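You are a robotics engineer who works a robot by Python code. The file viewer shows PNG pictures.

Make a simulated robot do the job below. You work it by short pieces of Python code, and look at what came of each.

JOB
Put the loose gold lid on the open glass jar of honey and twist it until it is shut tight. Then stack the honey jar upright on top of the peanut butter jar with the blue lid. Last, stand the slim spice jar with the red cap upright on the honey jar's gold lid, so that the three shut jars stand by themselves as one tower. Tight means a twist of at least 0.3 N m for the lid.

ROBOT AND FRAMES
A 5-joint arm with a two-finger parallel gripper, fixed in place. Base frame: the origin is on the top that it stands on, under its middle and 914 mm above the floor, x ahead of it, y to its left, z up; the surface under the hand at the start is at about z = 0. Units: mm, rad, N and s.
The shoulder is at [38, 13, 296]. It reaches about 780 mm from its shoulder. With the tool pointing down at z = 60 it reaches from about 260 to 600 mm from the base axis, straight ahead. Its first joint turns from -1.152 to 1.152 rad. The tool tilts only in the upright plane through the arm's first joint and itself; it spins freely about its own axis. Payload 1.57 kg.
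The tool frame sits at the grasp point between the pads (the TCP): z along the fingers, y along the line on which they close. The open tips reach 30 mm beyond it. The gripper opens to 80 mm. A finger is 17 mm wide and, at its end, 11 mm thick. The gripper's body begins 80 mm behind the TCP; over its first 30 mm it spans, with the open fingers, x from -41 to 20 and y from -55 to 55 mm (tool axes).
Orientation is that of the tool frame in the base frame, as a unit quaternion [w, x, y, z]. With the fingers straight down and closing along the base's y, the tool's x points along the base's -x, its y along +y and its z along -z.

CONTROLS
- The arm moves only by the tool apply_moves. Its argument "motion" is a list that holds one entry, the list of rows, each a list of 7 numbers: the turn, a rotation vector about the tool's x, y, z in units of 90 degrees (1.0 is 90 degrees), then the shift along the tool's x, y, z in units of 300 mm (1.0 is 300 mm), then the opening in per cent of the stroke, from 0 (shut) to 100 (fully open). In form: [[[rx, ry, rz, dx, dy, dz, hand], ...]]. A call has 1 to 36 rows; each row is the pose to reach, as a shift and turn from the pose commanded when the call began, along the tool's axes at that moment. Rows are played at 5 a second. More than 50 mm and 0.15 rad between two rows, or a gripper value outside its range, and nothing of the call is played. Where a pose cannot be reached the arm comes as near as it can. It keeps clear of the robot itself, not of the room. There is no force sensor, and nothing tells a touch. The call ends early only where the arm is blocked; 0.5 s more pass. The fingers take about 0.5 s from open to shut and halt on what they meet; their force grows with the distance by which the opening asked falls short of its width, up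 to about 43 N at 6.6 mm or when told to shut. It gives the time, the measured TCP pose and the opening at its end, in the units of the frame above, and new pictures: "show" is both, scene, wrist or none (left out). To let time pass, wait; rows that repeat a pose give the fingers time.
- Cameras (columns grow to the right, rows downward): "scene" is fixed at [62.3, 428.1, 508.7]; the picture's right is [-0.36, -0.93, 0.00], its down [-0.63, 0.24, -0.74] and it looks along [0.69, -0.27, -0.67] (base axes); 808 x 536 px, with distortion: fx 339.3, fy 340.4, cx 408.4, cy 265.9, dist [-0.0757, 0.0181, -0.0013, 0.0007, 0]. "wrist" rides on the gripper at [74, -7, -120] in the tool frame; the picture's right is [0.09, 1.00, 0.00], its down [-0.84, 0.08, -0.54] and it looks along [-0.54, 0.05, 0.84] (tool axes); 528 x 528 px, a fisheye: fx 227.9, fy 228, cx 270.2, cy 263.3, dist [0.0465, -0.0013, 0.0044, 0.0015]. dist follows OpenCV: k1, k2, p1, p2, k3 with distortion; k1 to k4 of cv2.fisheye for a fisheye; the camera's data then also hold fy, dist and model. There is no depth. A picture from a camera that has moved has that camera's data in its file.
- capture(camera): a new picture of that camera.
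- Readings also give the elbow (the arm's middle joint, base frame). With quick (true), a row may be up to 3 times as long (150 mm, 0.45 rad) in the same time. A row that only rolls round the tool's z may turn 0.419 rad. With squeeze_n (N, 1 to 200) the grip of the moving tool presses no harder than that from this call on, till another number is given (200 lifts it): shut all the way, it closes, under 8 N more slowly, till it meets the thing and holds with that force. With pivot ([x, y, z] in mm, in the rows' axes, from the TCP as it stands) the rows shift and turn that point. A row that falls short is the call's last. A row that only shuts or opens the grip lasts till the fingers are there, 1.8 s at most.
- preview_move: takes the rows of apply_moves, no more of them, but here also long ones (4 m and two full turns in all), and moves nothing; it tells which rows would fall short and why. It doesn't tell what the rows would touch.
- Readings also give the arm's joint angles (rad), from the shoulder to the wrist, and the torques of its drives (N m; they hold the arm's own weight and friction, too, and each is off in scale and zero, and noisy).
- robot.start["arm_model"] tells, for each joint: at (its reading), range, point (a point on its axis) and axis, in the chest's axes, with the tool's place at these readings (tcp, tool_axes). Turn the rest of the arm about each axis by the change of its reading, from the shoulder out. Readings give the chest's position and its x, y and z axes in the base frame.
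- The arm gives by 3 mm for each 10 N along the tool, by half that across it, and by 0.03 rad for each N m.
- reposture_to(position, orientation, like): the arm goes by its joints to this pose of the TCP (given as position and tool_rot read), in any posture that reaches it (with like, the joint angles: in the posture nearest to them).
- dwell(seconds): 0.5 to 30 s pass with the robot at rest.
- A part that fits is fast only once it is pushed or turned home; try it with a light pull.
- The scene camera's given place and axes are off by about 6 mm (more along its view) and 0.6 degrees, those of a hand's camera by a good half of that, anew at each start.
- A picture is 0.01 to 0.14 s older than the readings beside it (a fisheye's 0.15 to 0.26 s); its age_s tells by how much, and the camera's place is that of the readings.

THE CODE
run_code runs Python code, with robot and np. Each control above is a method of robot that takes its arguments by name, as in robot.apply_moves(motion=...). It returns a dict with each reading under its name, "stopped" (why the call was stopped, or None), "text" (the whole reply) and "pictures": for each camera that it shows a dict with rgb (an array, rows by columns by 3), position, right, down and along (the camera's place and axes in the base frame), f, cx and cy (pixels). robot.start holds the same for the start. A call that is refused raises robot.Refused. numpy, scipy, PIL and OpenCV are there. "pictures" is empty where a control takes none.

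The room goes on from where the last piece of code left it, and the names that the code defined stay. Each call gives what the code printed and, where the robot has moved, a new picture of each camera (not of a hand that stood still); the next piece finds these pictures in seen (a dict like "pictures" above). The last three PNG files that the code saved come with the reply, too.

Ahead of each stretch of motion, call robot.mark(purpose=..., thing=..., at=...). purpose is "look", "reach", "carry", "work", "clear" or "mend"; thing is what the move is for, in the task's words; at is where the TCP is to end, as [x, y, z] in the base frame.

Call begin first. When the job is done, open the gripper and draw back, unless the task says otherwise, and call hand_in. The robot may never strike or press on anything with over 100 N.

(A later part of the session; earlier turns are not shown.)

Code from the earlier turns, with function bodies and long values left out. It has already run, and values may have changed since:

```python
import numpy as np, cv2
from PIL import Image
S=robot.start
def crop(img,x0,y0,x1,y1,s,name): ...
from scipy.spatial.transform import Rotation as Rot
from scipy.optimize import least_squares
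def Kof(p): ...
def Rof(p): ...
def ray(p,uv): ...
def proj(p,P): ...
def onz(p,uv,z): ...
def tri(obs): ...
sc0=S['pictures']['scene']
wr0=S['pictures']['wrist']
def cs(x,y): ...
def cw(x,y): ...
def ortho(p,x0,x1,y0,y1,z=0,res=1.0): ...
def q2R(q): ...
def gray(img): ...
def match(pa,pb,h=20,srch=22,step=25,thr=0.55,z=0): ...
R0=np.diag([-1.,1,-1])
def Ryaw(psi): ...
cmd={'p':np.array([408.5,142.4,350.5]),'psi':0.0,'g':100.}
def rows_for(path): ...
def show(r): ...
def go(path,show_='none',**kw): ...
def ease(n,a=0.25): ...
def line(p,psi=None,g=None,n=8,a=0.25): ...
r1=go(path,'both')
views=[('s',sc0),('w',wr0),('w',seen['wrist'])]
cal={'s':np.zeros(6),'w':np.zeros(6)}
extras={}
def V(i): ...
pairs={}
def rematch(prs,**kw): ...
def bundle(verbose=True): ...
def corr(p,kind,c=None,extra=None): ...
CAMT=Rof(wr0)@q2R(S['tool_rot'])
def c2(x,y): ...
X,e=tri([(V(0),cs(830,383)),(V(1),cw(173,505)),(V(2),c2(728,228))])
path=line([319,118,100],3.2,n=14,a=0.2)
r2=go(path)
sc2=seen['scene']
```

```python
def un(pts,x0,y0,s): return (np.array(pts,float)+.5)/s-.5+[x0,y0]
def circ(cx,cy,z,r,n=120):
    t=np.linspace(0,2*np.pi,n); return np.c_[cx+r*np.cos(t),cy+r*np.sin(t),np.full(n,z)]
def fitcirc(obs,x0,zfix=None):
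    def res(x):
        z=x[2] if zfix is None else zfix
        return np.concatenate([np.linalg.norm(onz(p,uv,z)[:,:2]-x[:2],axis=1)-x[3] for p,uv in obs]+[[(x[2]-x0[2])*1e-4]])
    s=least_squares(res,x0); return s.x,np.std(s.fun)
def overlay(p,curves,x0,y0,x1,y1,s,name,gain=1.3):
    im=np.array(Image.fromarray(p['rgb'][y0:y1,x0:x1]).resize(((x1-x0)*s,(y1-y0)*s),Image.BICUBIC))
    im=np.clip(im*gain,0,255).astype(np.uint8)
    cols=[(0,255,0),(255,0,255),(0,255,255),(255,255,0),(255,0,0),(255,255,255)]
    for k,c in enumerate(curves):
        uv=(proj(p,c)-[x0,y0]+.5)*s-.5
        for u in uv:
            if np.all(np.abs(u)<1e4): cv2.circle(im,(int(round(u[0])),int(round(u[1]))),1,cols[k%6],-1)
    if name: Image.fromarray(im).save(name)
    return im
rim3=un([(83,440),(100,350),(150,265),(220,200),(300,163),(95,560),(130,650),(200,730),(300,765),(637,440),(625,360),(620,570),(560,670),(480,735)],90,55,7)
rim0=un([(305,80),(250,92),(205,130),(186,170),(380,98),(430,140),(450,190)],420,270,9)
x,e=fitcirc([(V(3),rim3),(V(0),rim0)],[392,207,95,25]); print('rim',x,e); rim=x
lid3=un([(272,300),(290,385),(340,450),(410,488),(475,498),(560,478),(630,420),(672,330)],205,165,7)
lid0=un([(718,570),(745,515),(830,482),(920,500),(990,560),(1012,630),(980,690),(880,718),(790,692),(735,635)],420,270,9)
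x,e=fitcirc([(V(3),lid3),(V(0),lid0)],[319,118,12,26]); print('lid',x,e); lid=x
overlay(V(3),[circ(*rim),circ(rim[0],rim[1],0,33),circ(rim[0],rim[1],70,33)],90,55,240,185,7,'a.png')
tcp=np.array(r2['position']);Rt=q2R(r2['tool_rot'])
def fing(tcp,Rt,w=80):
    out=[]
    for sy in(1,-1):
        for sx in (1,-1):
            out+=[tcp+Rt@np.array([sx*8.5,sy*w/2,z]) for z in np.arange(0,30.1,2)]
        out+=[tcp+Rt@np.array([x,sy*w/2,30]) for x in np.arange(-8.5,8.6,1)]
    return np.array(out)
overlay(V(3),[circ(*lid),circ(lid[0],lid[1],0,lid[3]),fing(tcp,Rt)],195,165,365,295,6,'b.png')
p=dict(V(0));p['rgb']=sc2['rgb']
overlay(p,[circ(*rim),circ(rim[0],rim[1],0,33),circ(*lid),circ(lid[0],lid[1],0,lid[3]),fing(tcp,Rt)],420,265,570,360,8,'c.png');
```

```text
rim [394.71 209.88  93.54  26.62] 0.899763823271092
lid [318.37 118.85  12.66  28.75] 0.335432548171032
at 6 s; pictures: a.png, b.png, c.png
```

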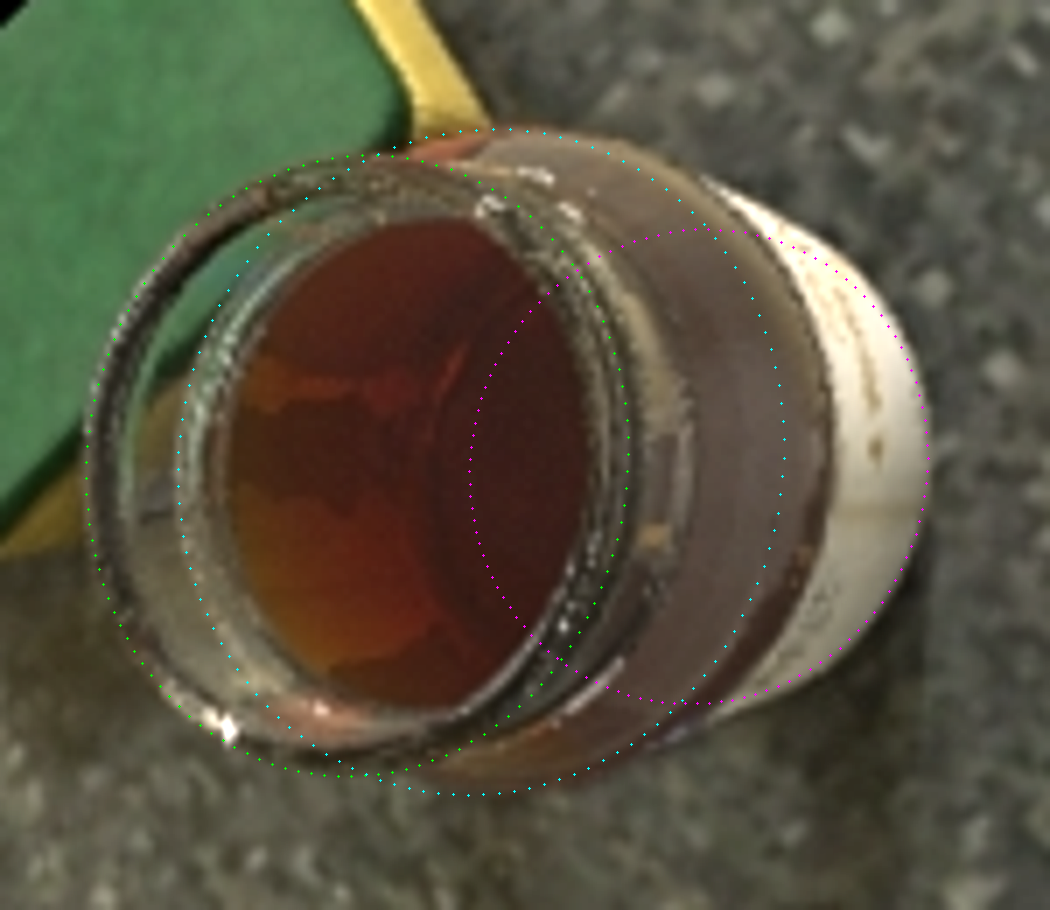

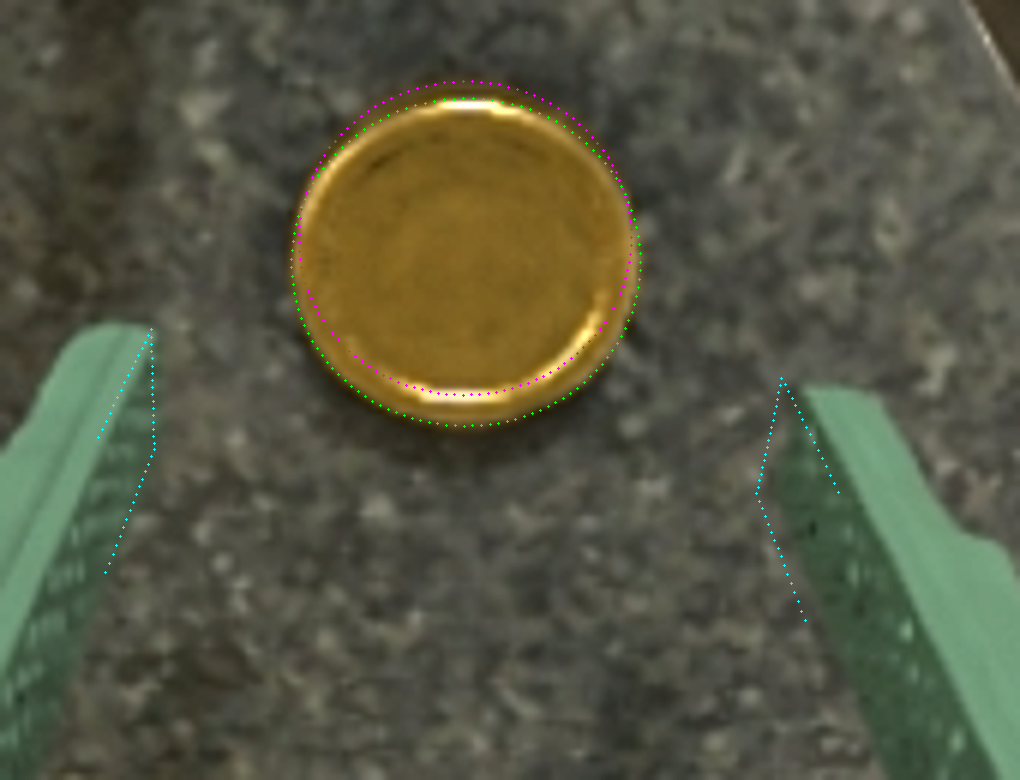

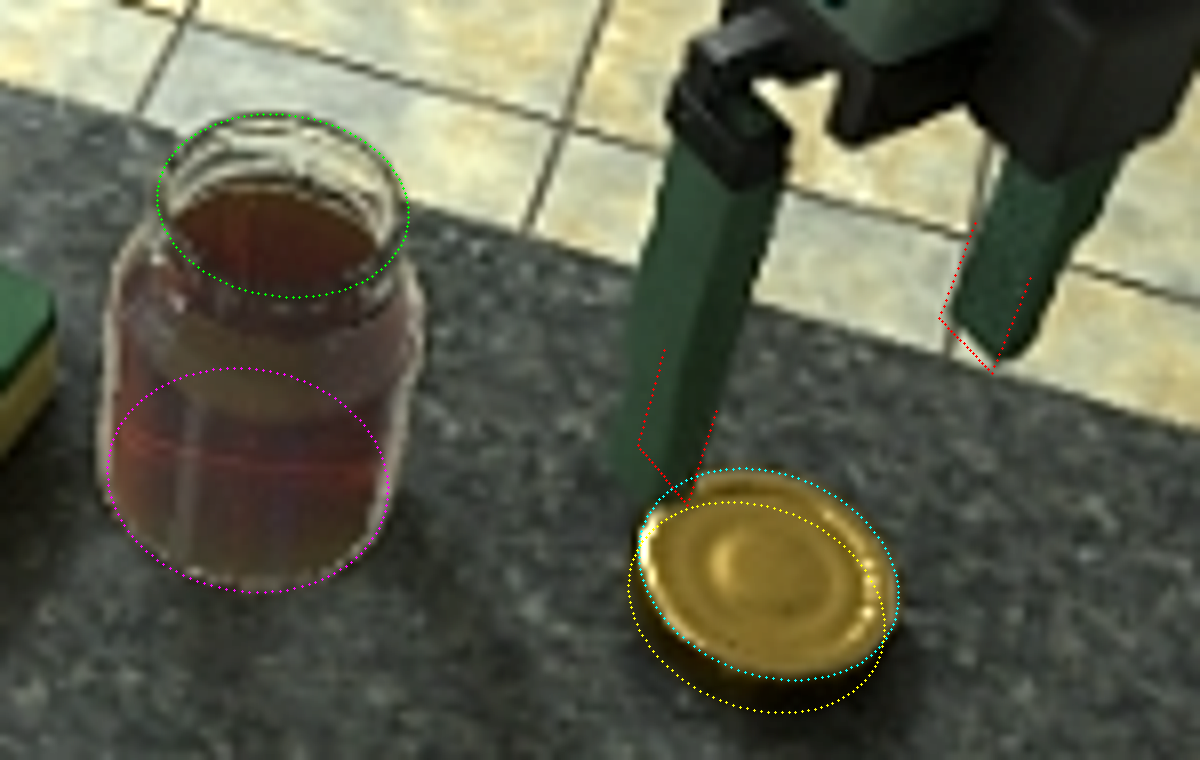

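```python
AM=S['arm_model']
def fk(q):
    P=np.array(AM['tcp'],float); A=np.array(AM['tool_axes'],float).T
    for i in range(6,-1,-1):
        ax=np.array(AM['axis'][i],float)
        if not ax.any(): continue
        Rr=Rot.from_rotvec(ax/np.linalg.norm(ax)*(q[i]-AM['at'][i])).as_matrix(); o=np.array(AM['point'][i])
        P=o+Rr@(P-o); A=Rr@A
    return P+[0,0,296],A
def toolfromcam(p):
    Rt=Rof(p).T@CAMT
    return p['position']-Rt@np.array([73.5,-6.8,-119.5]),Rt
def yawof(R): Y=R@R0.T; return np.arctan2(Y[1,0],Y[0,0])
np.set_printoptions(precision=3,suppress=True)
for r,i in((S,1),(r1,2),(r2,3)):
    a,A=fk(r['joint angles']); b,B=toolfromcam(views[i][1])
    print('read',r['position'],'fk',a,A[:,2],round(yawof(A),4),'cam',b,B[:,2],round(yawof(B),4))
for k in range(3):
    c=robot.capture(camera='wrist'); print(c['pictures']['wrist']['position'],c.get('position'),c.get('joint torques'),c.get('time'))
print(c['text'])
```

```text
read [408.8, 142.3, 350.3] fk [408.608 142.241 350.94 ] [ 0.002  0.001 -1.   ] -0.0 cam [408.805 142.357 350.31 ] [-0.     0.002 -1.   ] 0.0
read [366.2, 134.9, 240.8] fk [366.119 133.204 241.248] [ 0.003  0.001 -1.   ] 1.599 cam [365.164 133.38  242.723] [-0.001  0.    -1.   ] 1.6008
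read [319.5, 120.0, 98.9] fk [320.114 119.018  99.387] [-0.003 -0.001 -1.   ] -3.0822 cam [320.257 118.884 100.715] [-0.002 -0.003 -1.   ] -3.0825
[393.5 130.4 220. ] None None None
[393.5 130.4 220. ] None None None
[393.5 130.4 220. ] None None None
taken
at 6 s; pictures: none, as the robot has not moved
```

```python
np.set_printoptions(precision=2,suppress=True)
CAMOFF=np.array([73.8,-6.9,-119.8])
U,_,Vt=np.linalg.svd(CAMT); CAMT=U@Vt
def nominal(p,tcp,psi):
    q=dict(p); Rt=Ryaw(psi); q['position']=np.array(tcp,float)+Rt@CAMOFF
    q['right'],q['down'],q['along']=CAMT@Rt.T; q['tcp']=np.array(tcp,float); q['psi']=psi; return q
def est(r,p,c): return (np.array(c)*2+np.array(r['position'])+fk(r['joint angles'])[0]+toolfromcam(p)[0])/5
raw={1:views[1][1],2:views[2][1],3:views[3][1]}
for i,r,c,psi in((1,S,[408.5,142.4,350.5],0),(2,r1,[366,133,240],1.6),(3,r2,[319,118,100],3.2)):
    views[i]=('w',nominal(raw[i],est(r,raw[i],c),psi)); print(views[i][1]['tcp'])
def corr(p,kind,c=None,extra=None):
    c=cal[kind] if c is None else c
    R=Rof(p); q=dict(p)
    pos=p['position']+c[:3]@R
    R2=Rot.from_rotvec(c[3:]/1000).as_matrix()@R
    if kind=='w': q['Rt']=Ryaw(p['psi'])
    if extra is not None:
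        tcp=p['tcp']; E=Rot.from_rotvec(extra[3:]/1000).as_matrix()
        pos=tcp+E@(pos-tcp)+extra[:3]; R2=R2@E.T; q['tcp']=tcp+extra[:3]; q['Rt']=E@q['Rt']
    q['position']=pos; q['right'],q['down'],q['along']=R2
    return q
fw=un([(153,328),(801,386)],195,165,6)
fs=[(3,un([(952,318),(1003,360)],420,265,8),1),(1,un([(408,742),(443,762)],450,0,5),-1)]
def bundle():
    wi=[i for i,v in enumerate(views) if v[0]=='w']
    def unpack(x):
        ex={i:x[16+6*k:22+6*k] for k,i in enumerate(wi)}
        return [corr(v[1],v[0],x[:6] if v[0]=='s' else x[6:12],ex.get(i)) for i,v in enumerate(views)],ex
    def res(x,parts=False):
        cams,ex=unpack(x); out=[]
        for (i,j),(a,b) in pairs.items():
            if len(a)==0: continue
            d=(onz(cams[i],a,x[12])-onz(cams[j],b,x[12]))[:,:2].ravel()/0.4
            out.append(d/np.sqrt(np.sqrt(1+d*d)))
        hx,hy,hz=8+x[13],40+x[14],30+x[15]; c=cams[3]
        f=[(proj(c,[c['tcp']+c['Rt']@[hx,s*hy,hz] for s in(-1,1)])-fw).ravel()/0.6]
        for i,uv,sy in fs:
            c=cams[i]; f.append((proj(cams[0],[c['tcp']+c['Rt']@[s*hx,sy*hy,hz] for s in((1,-1) if sy==1 else (-1,1))])-uv).ravel()/0.6)
        pri=[x[:3]/[4,4,7],x[3:6]/8,x[6:9]/3,x[9:12]/5,[x[12]/0.3],x[13:16]/[.7,1,.5]]+[e/[.6,.6,.6,2.5,2.5,10] for e in ex.values()]
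        if parts: return out,f
        return np.concatenate(out+f+pri)
    s=least_squares(res,np.zeros(16+6*len(wi)))
    x=s.x; cal['s']=x[:6];cal['w']=x[6:12]; extras.clear(); extras.update(unpack(x)[1])
    C=np.linalg.inv(s.jac.T@s.jac); sd=np.sqrt(np.diag(C))
    print('scene',x[:6],sd[:6]);print('wrist',x[6:12],sd[6:12]);print('z0,finger',x[12:16])
    for k,v in extras.items(): print(' ',k,v)
    o,f=res(x,True); print('rms',[round(float(np.std(a)*.4),2) for a in o],[a*.6 for a in f])
bundle()
rim,e=fitcirc([(V(3),rim3),(V(0),rim0)],[392,207,95,25]); print('rim',rim,e)
lid,e=fitcirc([(V(3),lid3),(V(0),lid0)],[319,118,12,26]); print('lid',lid,e)
print(V(3)['tcp'])
```

```text
[408.64 142.34 350.51]
[365.9  133.5  240.95]
[319.57 118.78  99.8 ]
scene [  4.33   1.41 -12.46   6.23   0.82  -6.27] [1.79 0.64 1.63 0.33 3.18 2.89]
wrist [-2.96  2.87 -7.27  7.63 -3.42 -2.01] [0.41 0.45 0.77 1.39 2.31 3.15]
z0,finger [-0.02 -0.16  1.42  0.2 ]
  1 [-0.53 -0.03 -0.81 -1.1   1.44  6.82]
  2 [  0.36   0.34   0.08   0.5    0.46 -14.71]
  3 [ 0.28 -0.25  0.76 -2.4   2.15 -6.36]
rms [0.12, 0.14, 0.17, 0.12, 0.09, 0.16] [array([-0.28,  0.3 ,  0.04, -0.1 ]), array([-0.19, -0.66, -0.58,  0.33]), array([-0.56, -0.41, -0.54,  0.01])]
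rim [394.57 210.43  94.23  26.79] 0.9076010471133139
lid [317.98 118.65  12.87  28.93] 0.3369427161649557
[319.86 118.53 100.56]
at 6 s; pictures: none, as the robot has not moved
```

```python
robot.mark(purpose='reach',thing='gold lid',at=[317.8,118.5,32.5])
path=line([317.8,118.5,32.5],g=88,n=6,a=0.4)
path+= [(path[-1][0],path[-1][1],0.)]
r3=go(path)
crop(robot.capture(camera='wrist')['pictures']['wrist']['rgb'],195,175,365,305,6,'a.png')
crop(robot.capture(camera='scene')['pictures']['scene']['rgb'],420,265,570,360,8,'b.png')
```

```text
t 8.6 pos [318.0, 119.4, 33.0] yaw -3.086 zaxis [-0.002, -0.002, -1.0] w 58.0 stopped None
  q [-0.358, 0.513, 0.0, 2.173, 0.0, 0.459, -2.841] tau [-0.13, -6.6, 0.05, -1.73, -0.02, 0.01, -0.02]
at 9 s; pictures: scene, wrist, a.png, b.png
```

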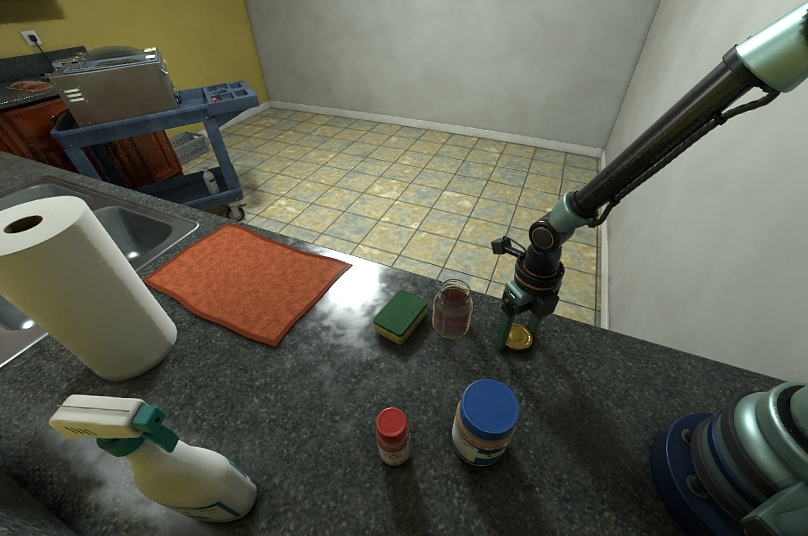

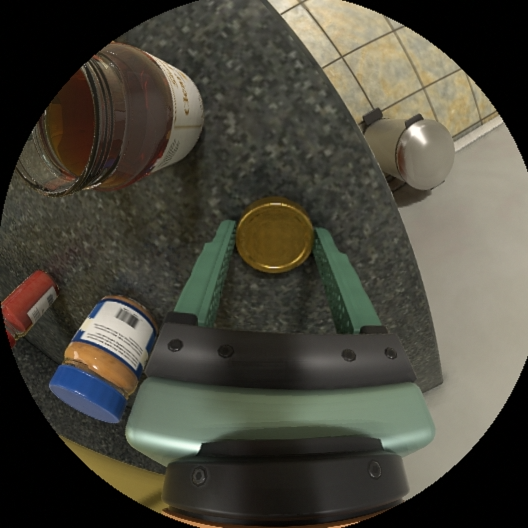

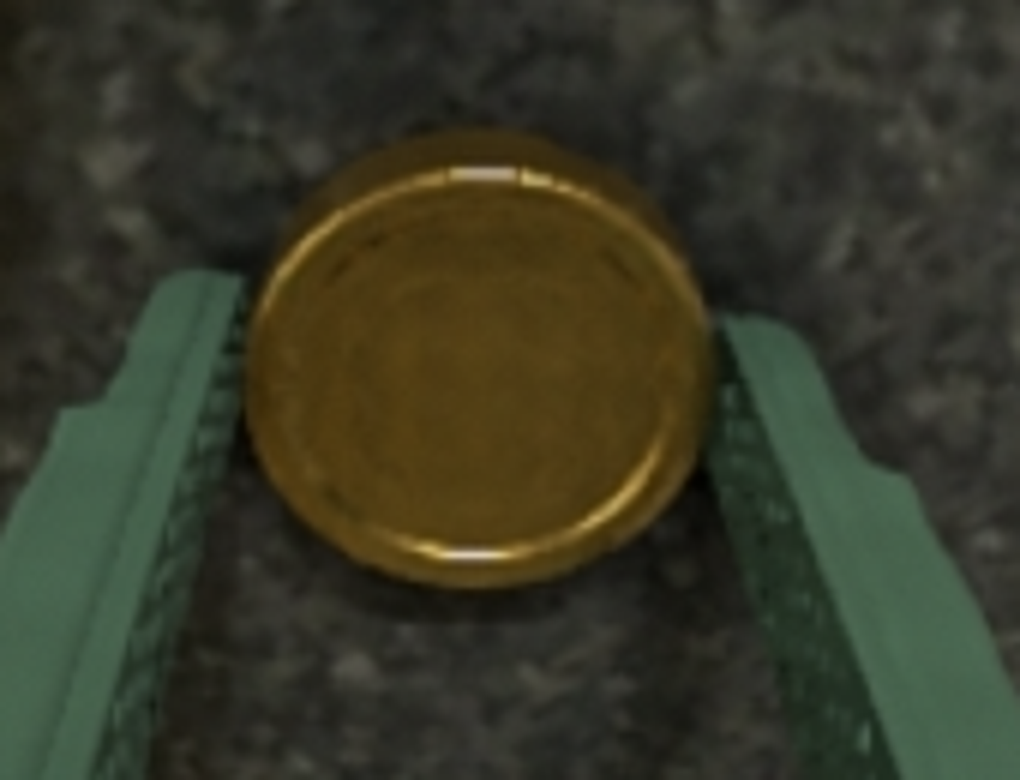

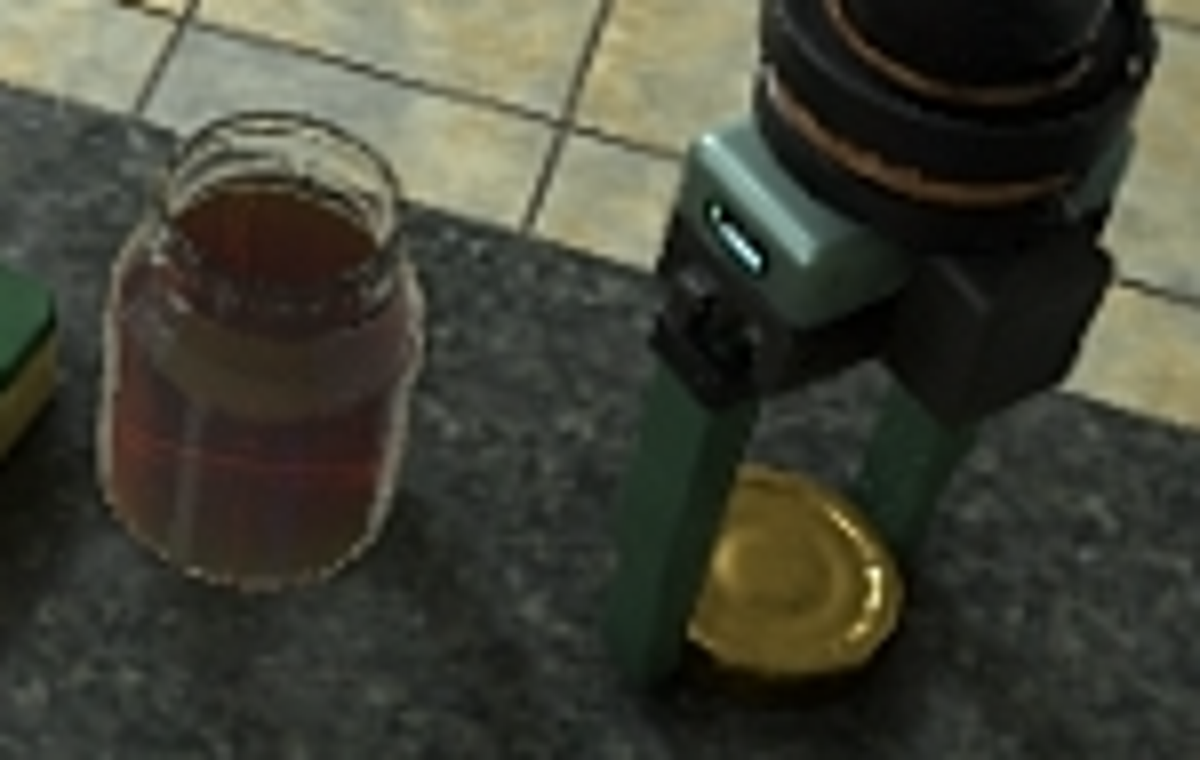

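```python
def addview(r,p=None):
    p=seen['wrist'] if p is None else p
    views.append(('w',nominal(p,est(r,p,cmd['p']),cmd['psi']))); return len(views)-1
i4=addview(r3)
rematch([(0,4),(3,4),(2,4)],thr=0.6,srch=8,step=12); bundle()
lid4=un([(247,370),(262,455),(310,520),(390,572),(470,590),(570,572),(650,520),(700,440),(712,360),(265,300),(330,215),(400,180),(480,165),(570,180),(640,225),(690,290)],195,175,6)
l4,e=fitcirc([(V(4),lid4)],[319,118,12,26],zfix=12.8); print(l4,e)
v=V(4); print('in tool',v['Rt'].T@(np.r_[l4[:2],12.8]-v['tcp']),v['tcp'])
rim,e=fitcirc([(V(3),rim3),(V(0),rim0)],[392,207,95,25]); print('rim',rim,e)
overlay(v,[circ(*rim),circ(rim[0],rim[1],0,33),circ(rim[0],rim[1],83,26.5)],10,30,220,210,5,'a.png')
overlay(v,[circ(*l4[:2],12.8,l4[3]),circ(*l4[:2],0,l4[3]),fing(v['tcp'],v['Rt'],60)],195,175,365,305,6,'b.png');
```

```text
(0, 4) 162; (3, 4) 240; (2, 4) 224; 
scene [  4.01   1.82 -11.37   5.81  -0.23  -7.01] [1.67 0.62 1.44 0.29 3.02 2.74]
wrist [-2.99  2.46 -6.67  8.53 -3.99 -1.98] [0.37 0.39 0.63 1.22 2.2  3.07]
z0,finger [ 0.05 -0.11  1.3   0.36]
  1 [-0.66 -0.01 -1.   -1.69  2.5   5.3 ]
  2 [  0.32   0.44   0.08  -0.19   0.27 -16.27]
  3 [ 0.12 -0.01  1.01 -1.77  1.55 -7.92]
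  4 [ 0.33 -0.37 -0.33 -1.92  2.43  4.53]
rms [0.12, 0.15, 0.17, 0.11, 0.09, 0.16, 0.17, 0.2, 0.16] [array([-0.37,  0.34, -0.01, -0.06]), array([-0.24, -0.7 , -0.58,  0.36]), array([-0.61, -0.56, -0.52, -0.12])]
[317.76 117.79  12.    28.5 ] 0.3095337087467817
in tool [-0.7   0.62 19.91] [318.47 118.49  32.71]
rim [394.43 210.33  94.12  26.73] 0.9010423008922253
at 9 s; pictures: a.png, b.png
```

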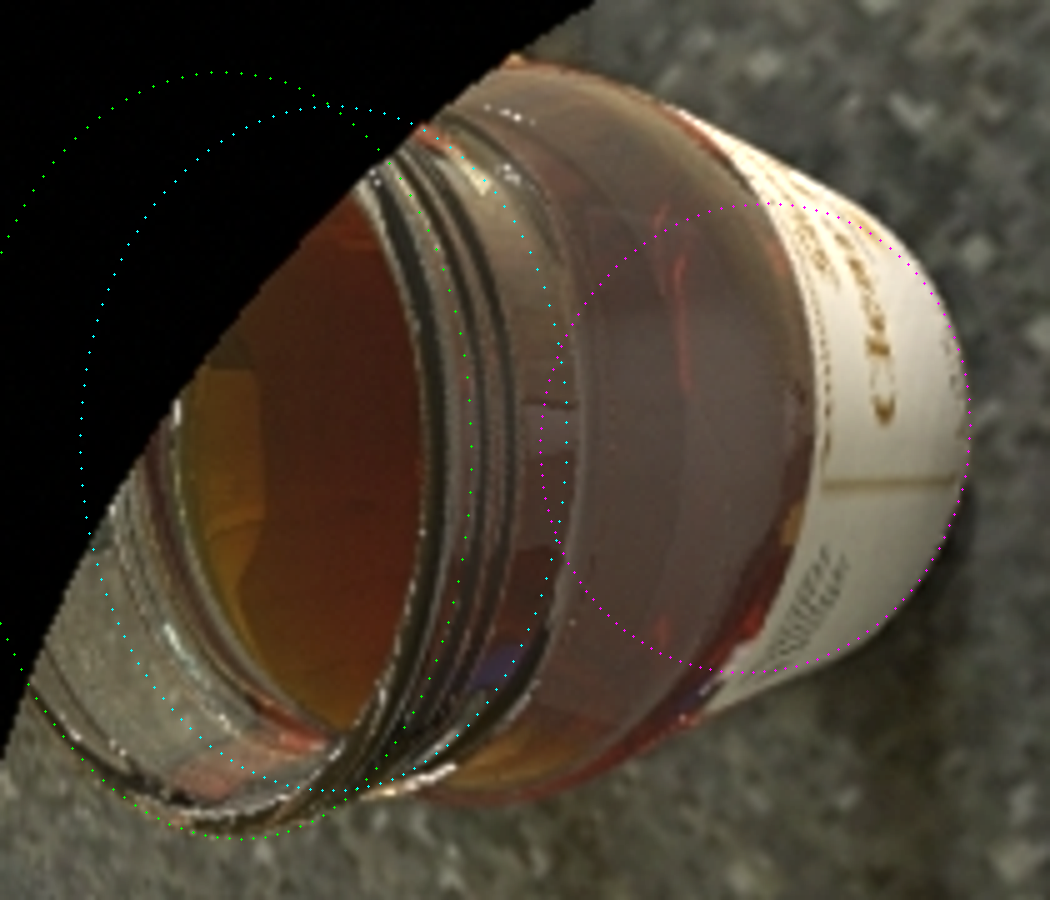

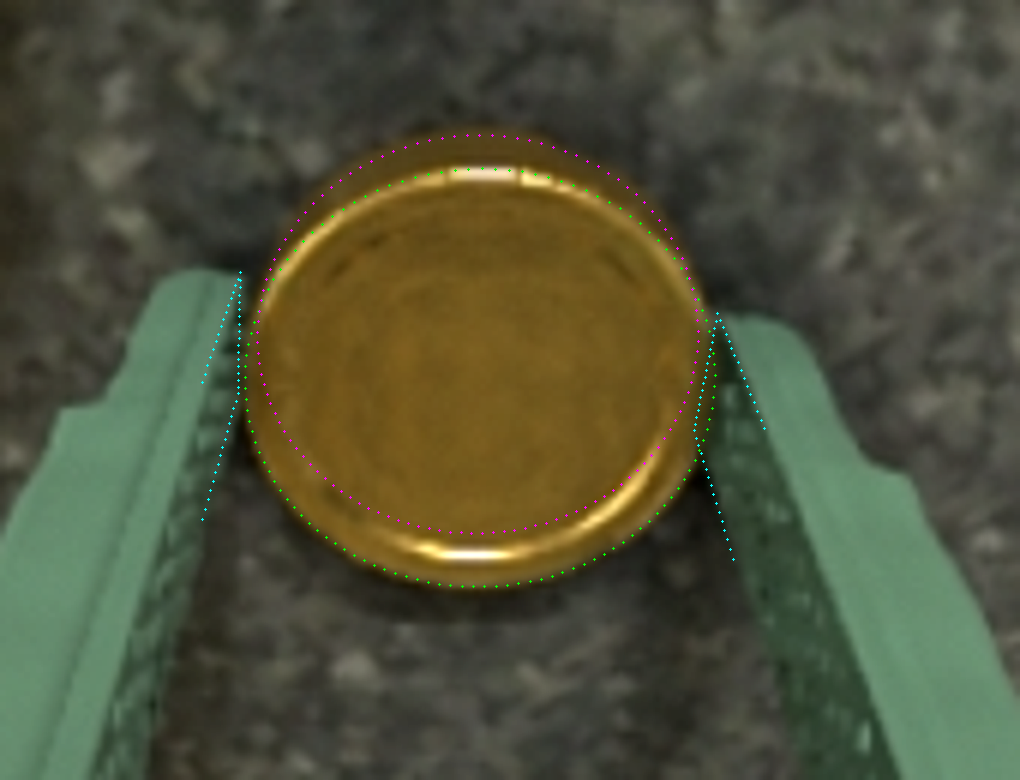

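```python
def bez(ctrl,psi=None,g=None,n=10,a=0.3):
    psi=cmd['psi'] if psi is None else psi; g=cmd['g'] if g is None else g
    C=np.array([cmd['p']]+[np.array(c,float) for c in ctrl]); t=np.linspace(0,1,400)
    from math import comb
    k=len(C)-1; B=sum(comb(k,i)*((t**i*(1-t)**(k-i))[:,None])*C[i] for i in range(k+1))
    L=np.r_[0,np.cumsum(np.linalg.norm(np.diff(B,axis=0),axis=1))]
    return [(np.array([np.interp(s*L[-1],L,B[:,j]) for j in range(3)]),cmd['psi']+(psi-cmd['psi'])*s,cmd['g']+(g-cmd['g'])*s) for s in ease(n,a)]
JX,JY=394.4,210.3
path=bez([[318,118.5,150],[335,139,165],[JX,JY,160],[JX,JY,136]],psi=3.41,n=12)
for p,psi,g in path: print(p,round(float(np.hypot(p[0]-JX,p[1]-JY))),'lid bottom',round(p[2]-32.7))
print(robot.preview_move(motion=[rows_for(path)])['text'])
robot.mark(purpose='carry',thing='gold lid',at=[JX,JY,120])
r4=go(path)
crop(robot.capture(camera='wrist')['pictures']['wrist']['rgb'],195,150,365,305,6,'a.png')
crop(robot.capture(camera='scene')['pictures']['scene']['rgb'],400,240,520,350,9,'b.png')
```

```text
[317.81 118.51  36.04] 120 lid bottom 3
[317.93 118.63  46.67] 119 lid bottom 14
[318.46 119.23  64.35] 119 lid bottom 32
[320.32 121.43  88.97] 116 lid bottom 56
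[324.62 126.56 113.53] 109 lid bottom 81
[333.19 136.82 135.06] 96 lid bottom 102
[346.69 153.02 149.02] 75 lid bottom 116
[362.62 172.14 154.1 ] 50 lid bottom 121
[378.4  191.09 152.37] 25 lid bottom 120
[389.08 203.92 146.65] 8 lid bottom 114
[393.92 209.73 139.43] 1 lid bottom 107
[394.4 210.3 136. ] 0 lid bottom 103
every row is in reach
t 11.4 pos [394.5, 210.8, 136.0] yaw -2.875 zaxis [-0.002, 0.002, -1.0] w 58.0 stopped None
  q [-0.492, 0.518, 0.0, 1.674, 0.0, 0.949, -2.916] tau [0.02, -9.16, 0.33, -2.56, -0.04, -0.1, -0.04]
at 11 s; pictures: scene, wrist, a.png, b.png
```

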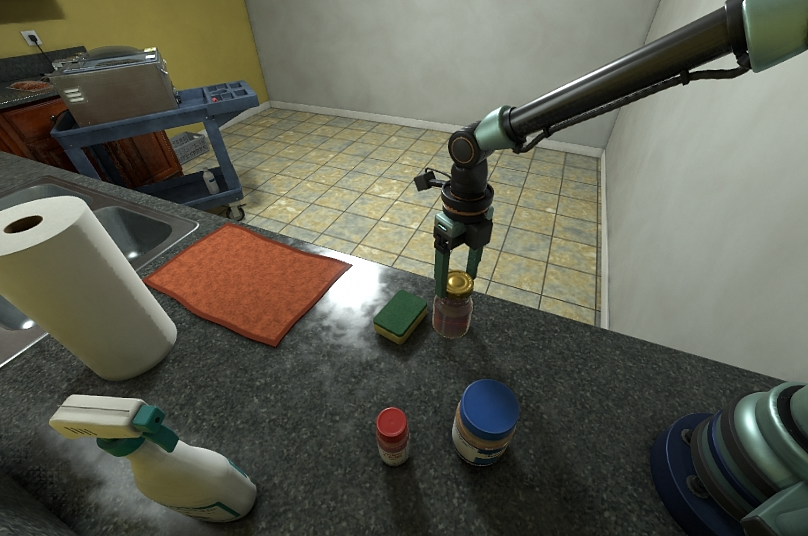

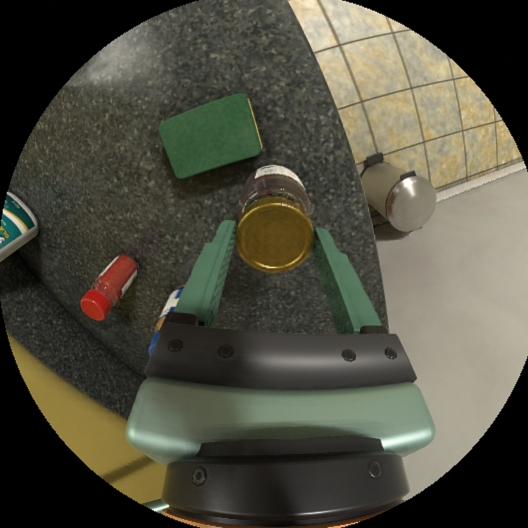

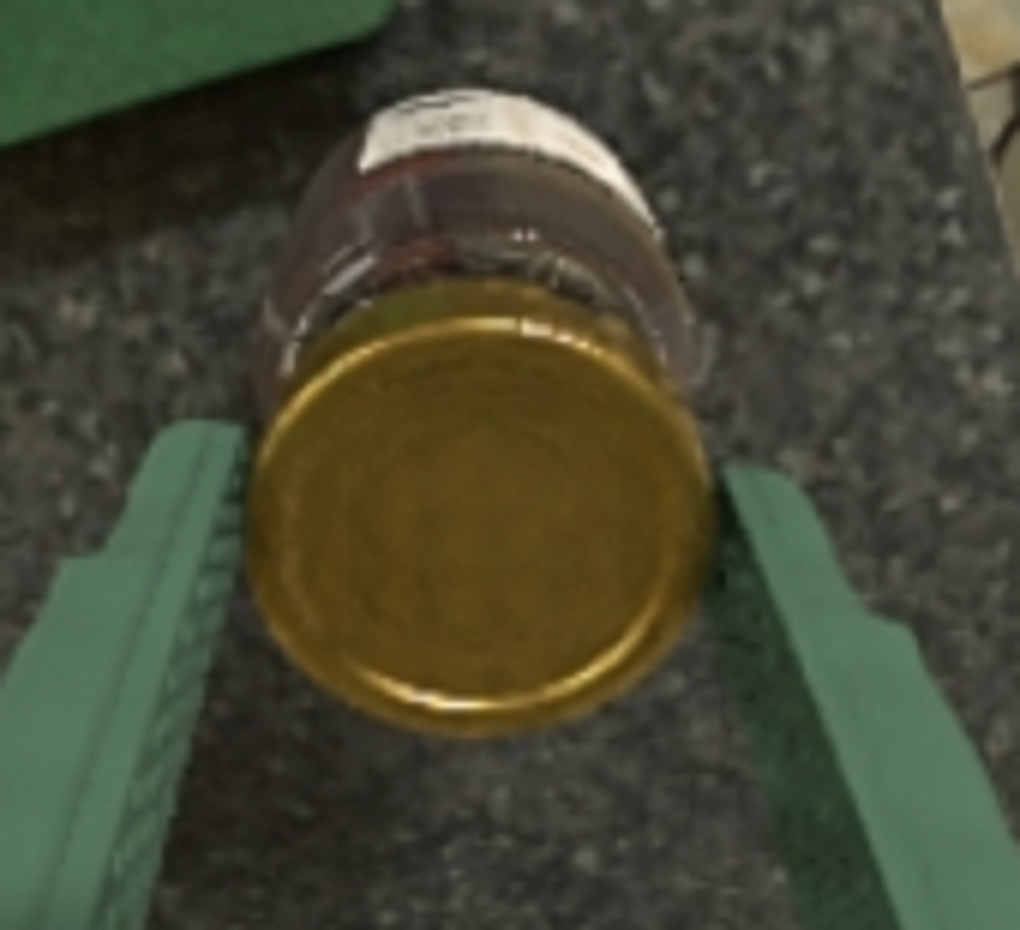

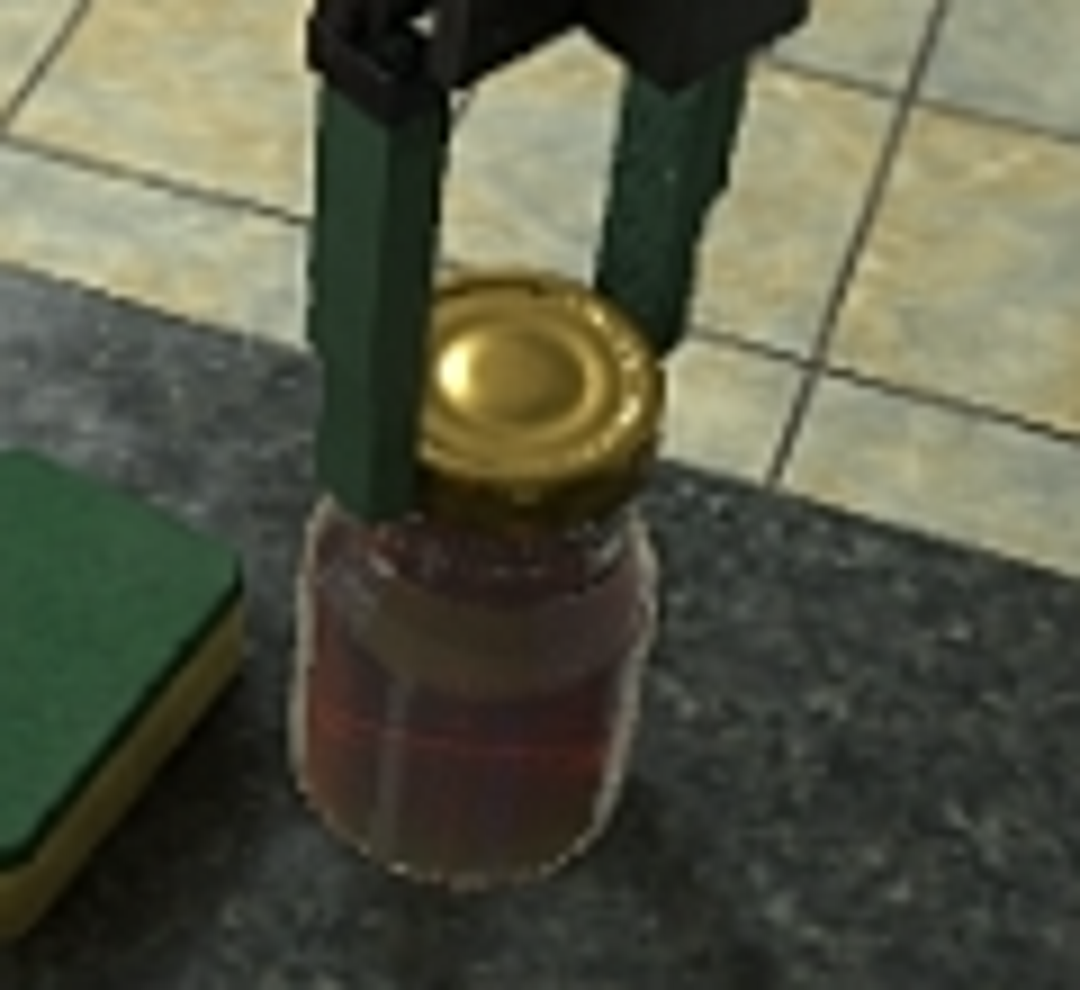

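```python
i5=addview(r4)
rematch([(0,5),(3,5),(2,5),(1,5)],thr=0.6,srch=8,step=15); bundle()
v=V(5); print(v['tcp'],v['Rt'][:,2]*1000)
lid5=un([(247,520),(262,600),(310,668),(390,722),(470,739),(570,721),(650,668),(700,590),(712,510),(265,445),(330,362),(400,328),(480,314),(570,328),(640,372),(690,436)],195,150,6)
zt=v['tcp'][2]-19.9
l5,e=fitcirc([(v,lid5)],[394,210,zt,28],zfix=zt); print('lid',l5,e,v['Rt'].T@(l5[:3]-v['tcp']))
rim,e=fitcirc([(V(3),rim3),(V(0),rim0)],[392,207,95,25]); print('rim',rim,e)
overlay(v,[circ(*rim),circ(rim[0],rim[1],0,33),circ(rim[0],rim[1],68,33),circ(l5[0],l5[1],zt-12.8,29)],195,150,365,305,6,'a.png')
p=dict(V(0));p['rgb']=seen['scene']['rgb']
overlay(p,[circ(*rim),circ(rim[0],rim[1],0,33),circ(l5[0],l5[1],zt,28.7),circ(l5[0],l5[1],zt-12.8,29)],400,240,520,350,9,'b.png');
```

```text
(0, 5) 310; (3, 5) 241; (2, 5) 256; (1, 5) 418; 
scene [  2.36   1.47 -10.51   5.71  -3.21  -9.05] [1.4  0.52 1.33 0.25 2.52 2.28]
wrist [-3.03  2.63 -6.73  8.48 -3.61 -3.14] [0.36 0.36 0.6  1.09 2.08 2.91]
z0,finger [ 0.03 -0.2   1.32  0.3 ]
  1 [-0.62  0.07 -1.19 -2.45  2.15  3.21]
  2 [  0.48   0.4   -0.15  -0.43   0.07 -18.27]
  3 [  0.38   0.06   0.82  -1.62   1.5  -10.02]
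  4 [ 0.61 -0.31 -0.52 -1.73  2.44  2.45]
  5 [-0.76 -0.2   0.89 -1.23 -0.28  1.94]
rms [0.11, 0.17, 0.18, 0.11, 0.09, 0.16, 0.17, 0.2, 0.17, 0.13, 0.13, 0.17, 0.14] [array([-0.29,  0.34,  0.08, -0.18]), array([-0.23, -0.69, -0.64,  0.28]), array([-0.56, -0.51, -0.54, -0.11])]
[393.89 210.72 137.23] [    0.29    -1.23 -1000.  ]
lid [393.42 210.   117.33  28.53] 0.31536389102984497 [-0.64  0.55 19.9 ]
rim [394.87 210.22  94.07  26.73] 0.9037454107964846
at 11 s; pictures: a.png, b.png
```

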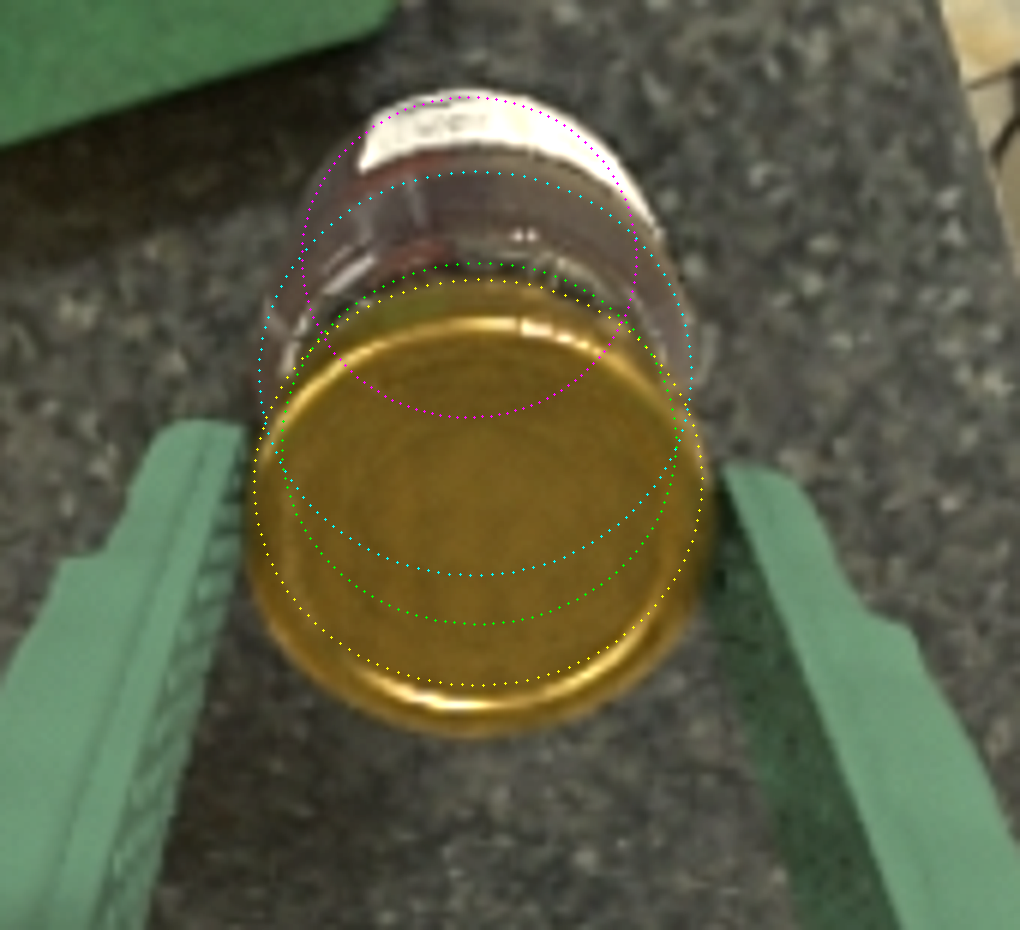

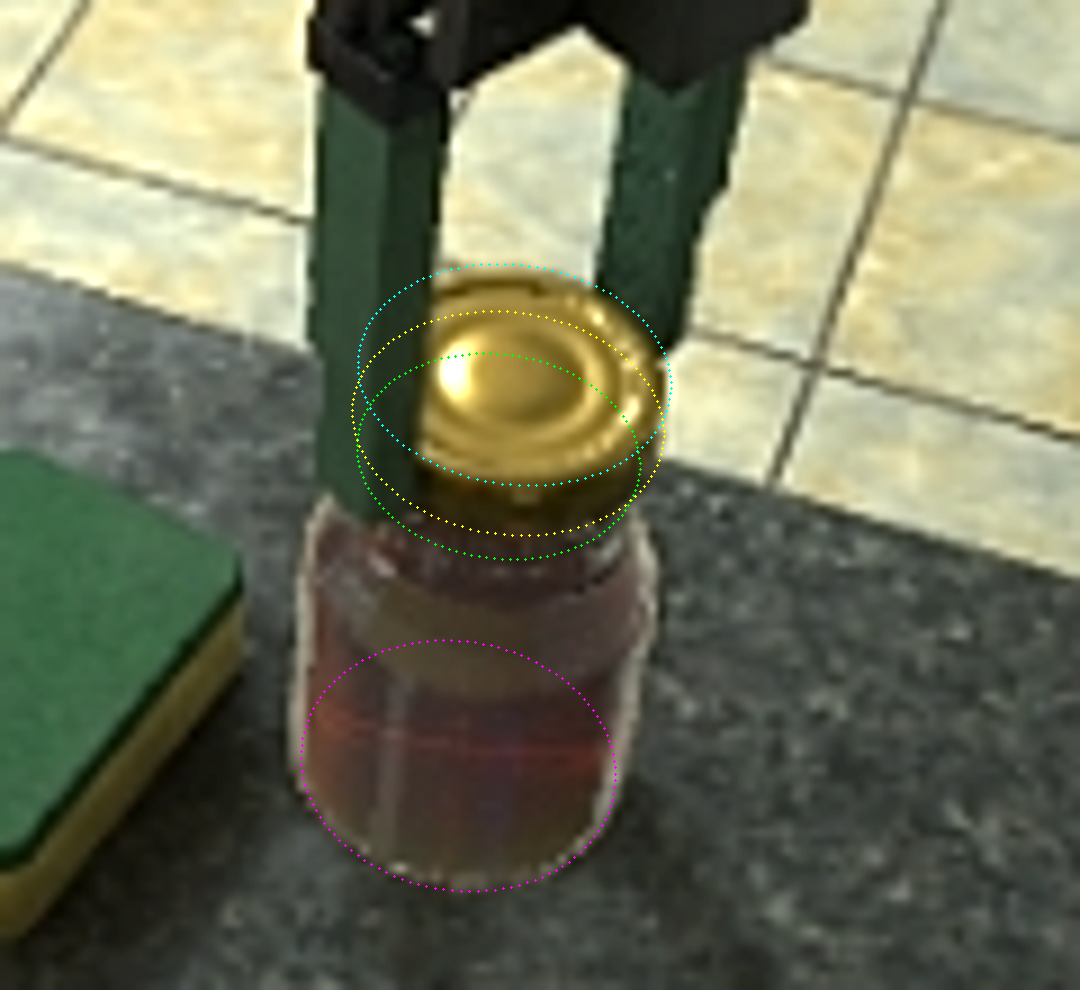

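```python
JX,JY=395.4,209.7
path=bez([[JX,JY,132],[JX,JY,128],[JX,JY,117]],n=6,a=0.5)
r5=go(path)
def force(r,r0):
    q=r['joint angles']; P=fk(q)[0]; J=[]
    for i in (0,1,3,5):
        q2=list(q); q2[i]+=1e-4; J.append((fk(q2)[0]-P)/1e-4/1000)
    dt=(np.array(r['joint torques'])-np.array(r0['joint torques']))[[0,1,3,5]]
    return np.linalg.lstsq(np.array(J),dt,rcond=None)[0]
print('force by the hand',force(r5,r4),fk(r5['joint angles'])[0])
def pics():
    w=robot.capture(camera='wrist')['pictures']['wrist']; s=robot.capture(camera='scene')['pictures']['scene']
    crop(w['rgb'],195,150,365,305,6,'a.png'); crop(s['rgb'],400,240,520,350,9,'b.png'); return w,s
w5,s5=pics()
```

```text
t 12.8 pos [395.1, 210.4, 126.7] yaw -2.873 zaxis [0.011, 0.006, -1.0] w 58.1 stopped None
  q [-0.489, 0.532, 0.0, 1.689, 0.0, 0.909, -2.922] tau [0.5, 3.78, 0.18, 1.01, -0.03, -0.96, -0.03]
force by the hand [ 10.28   4.26 -34.51] [396.31 210.86 126.93]
at 13 s; pictures: scene, wrist, a.png, b.png
```

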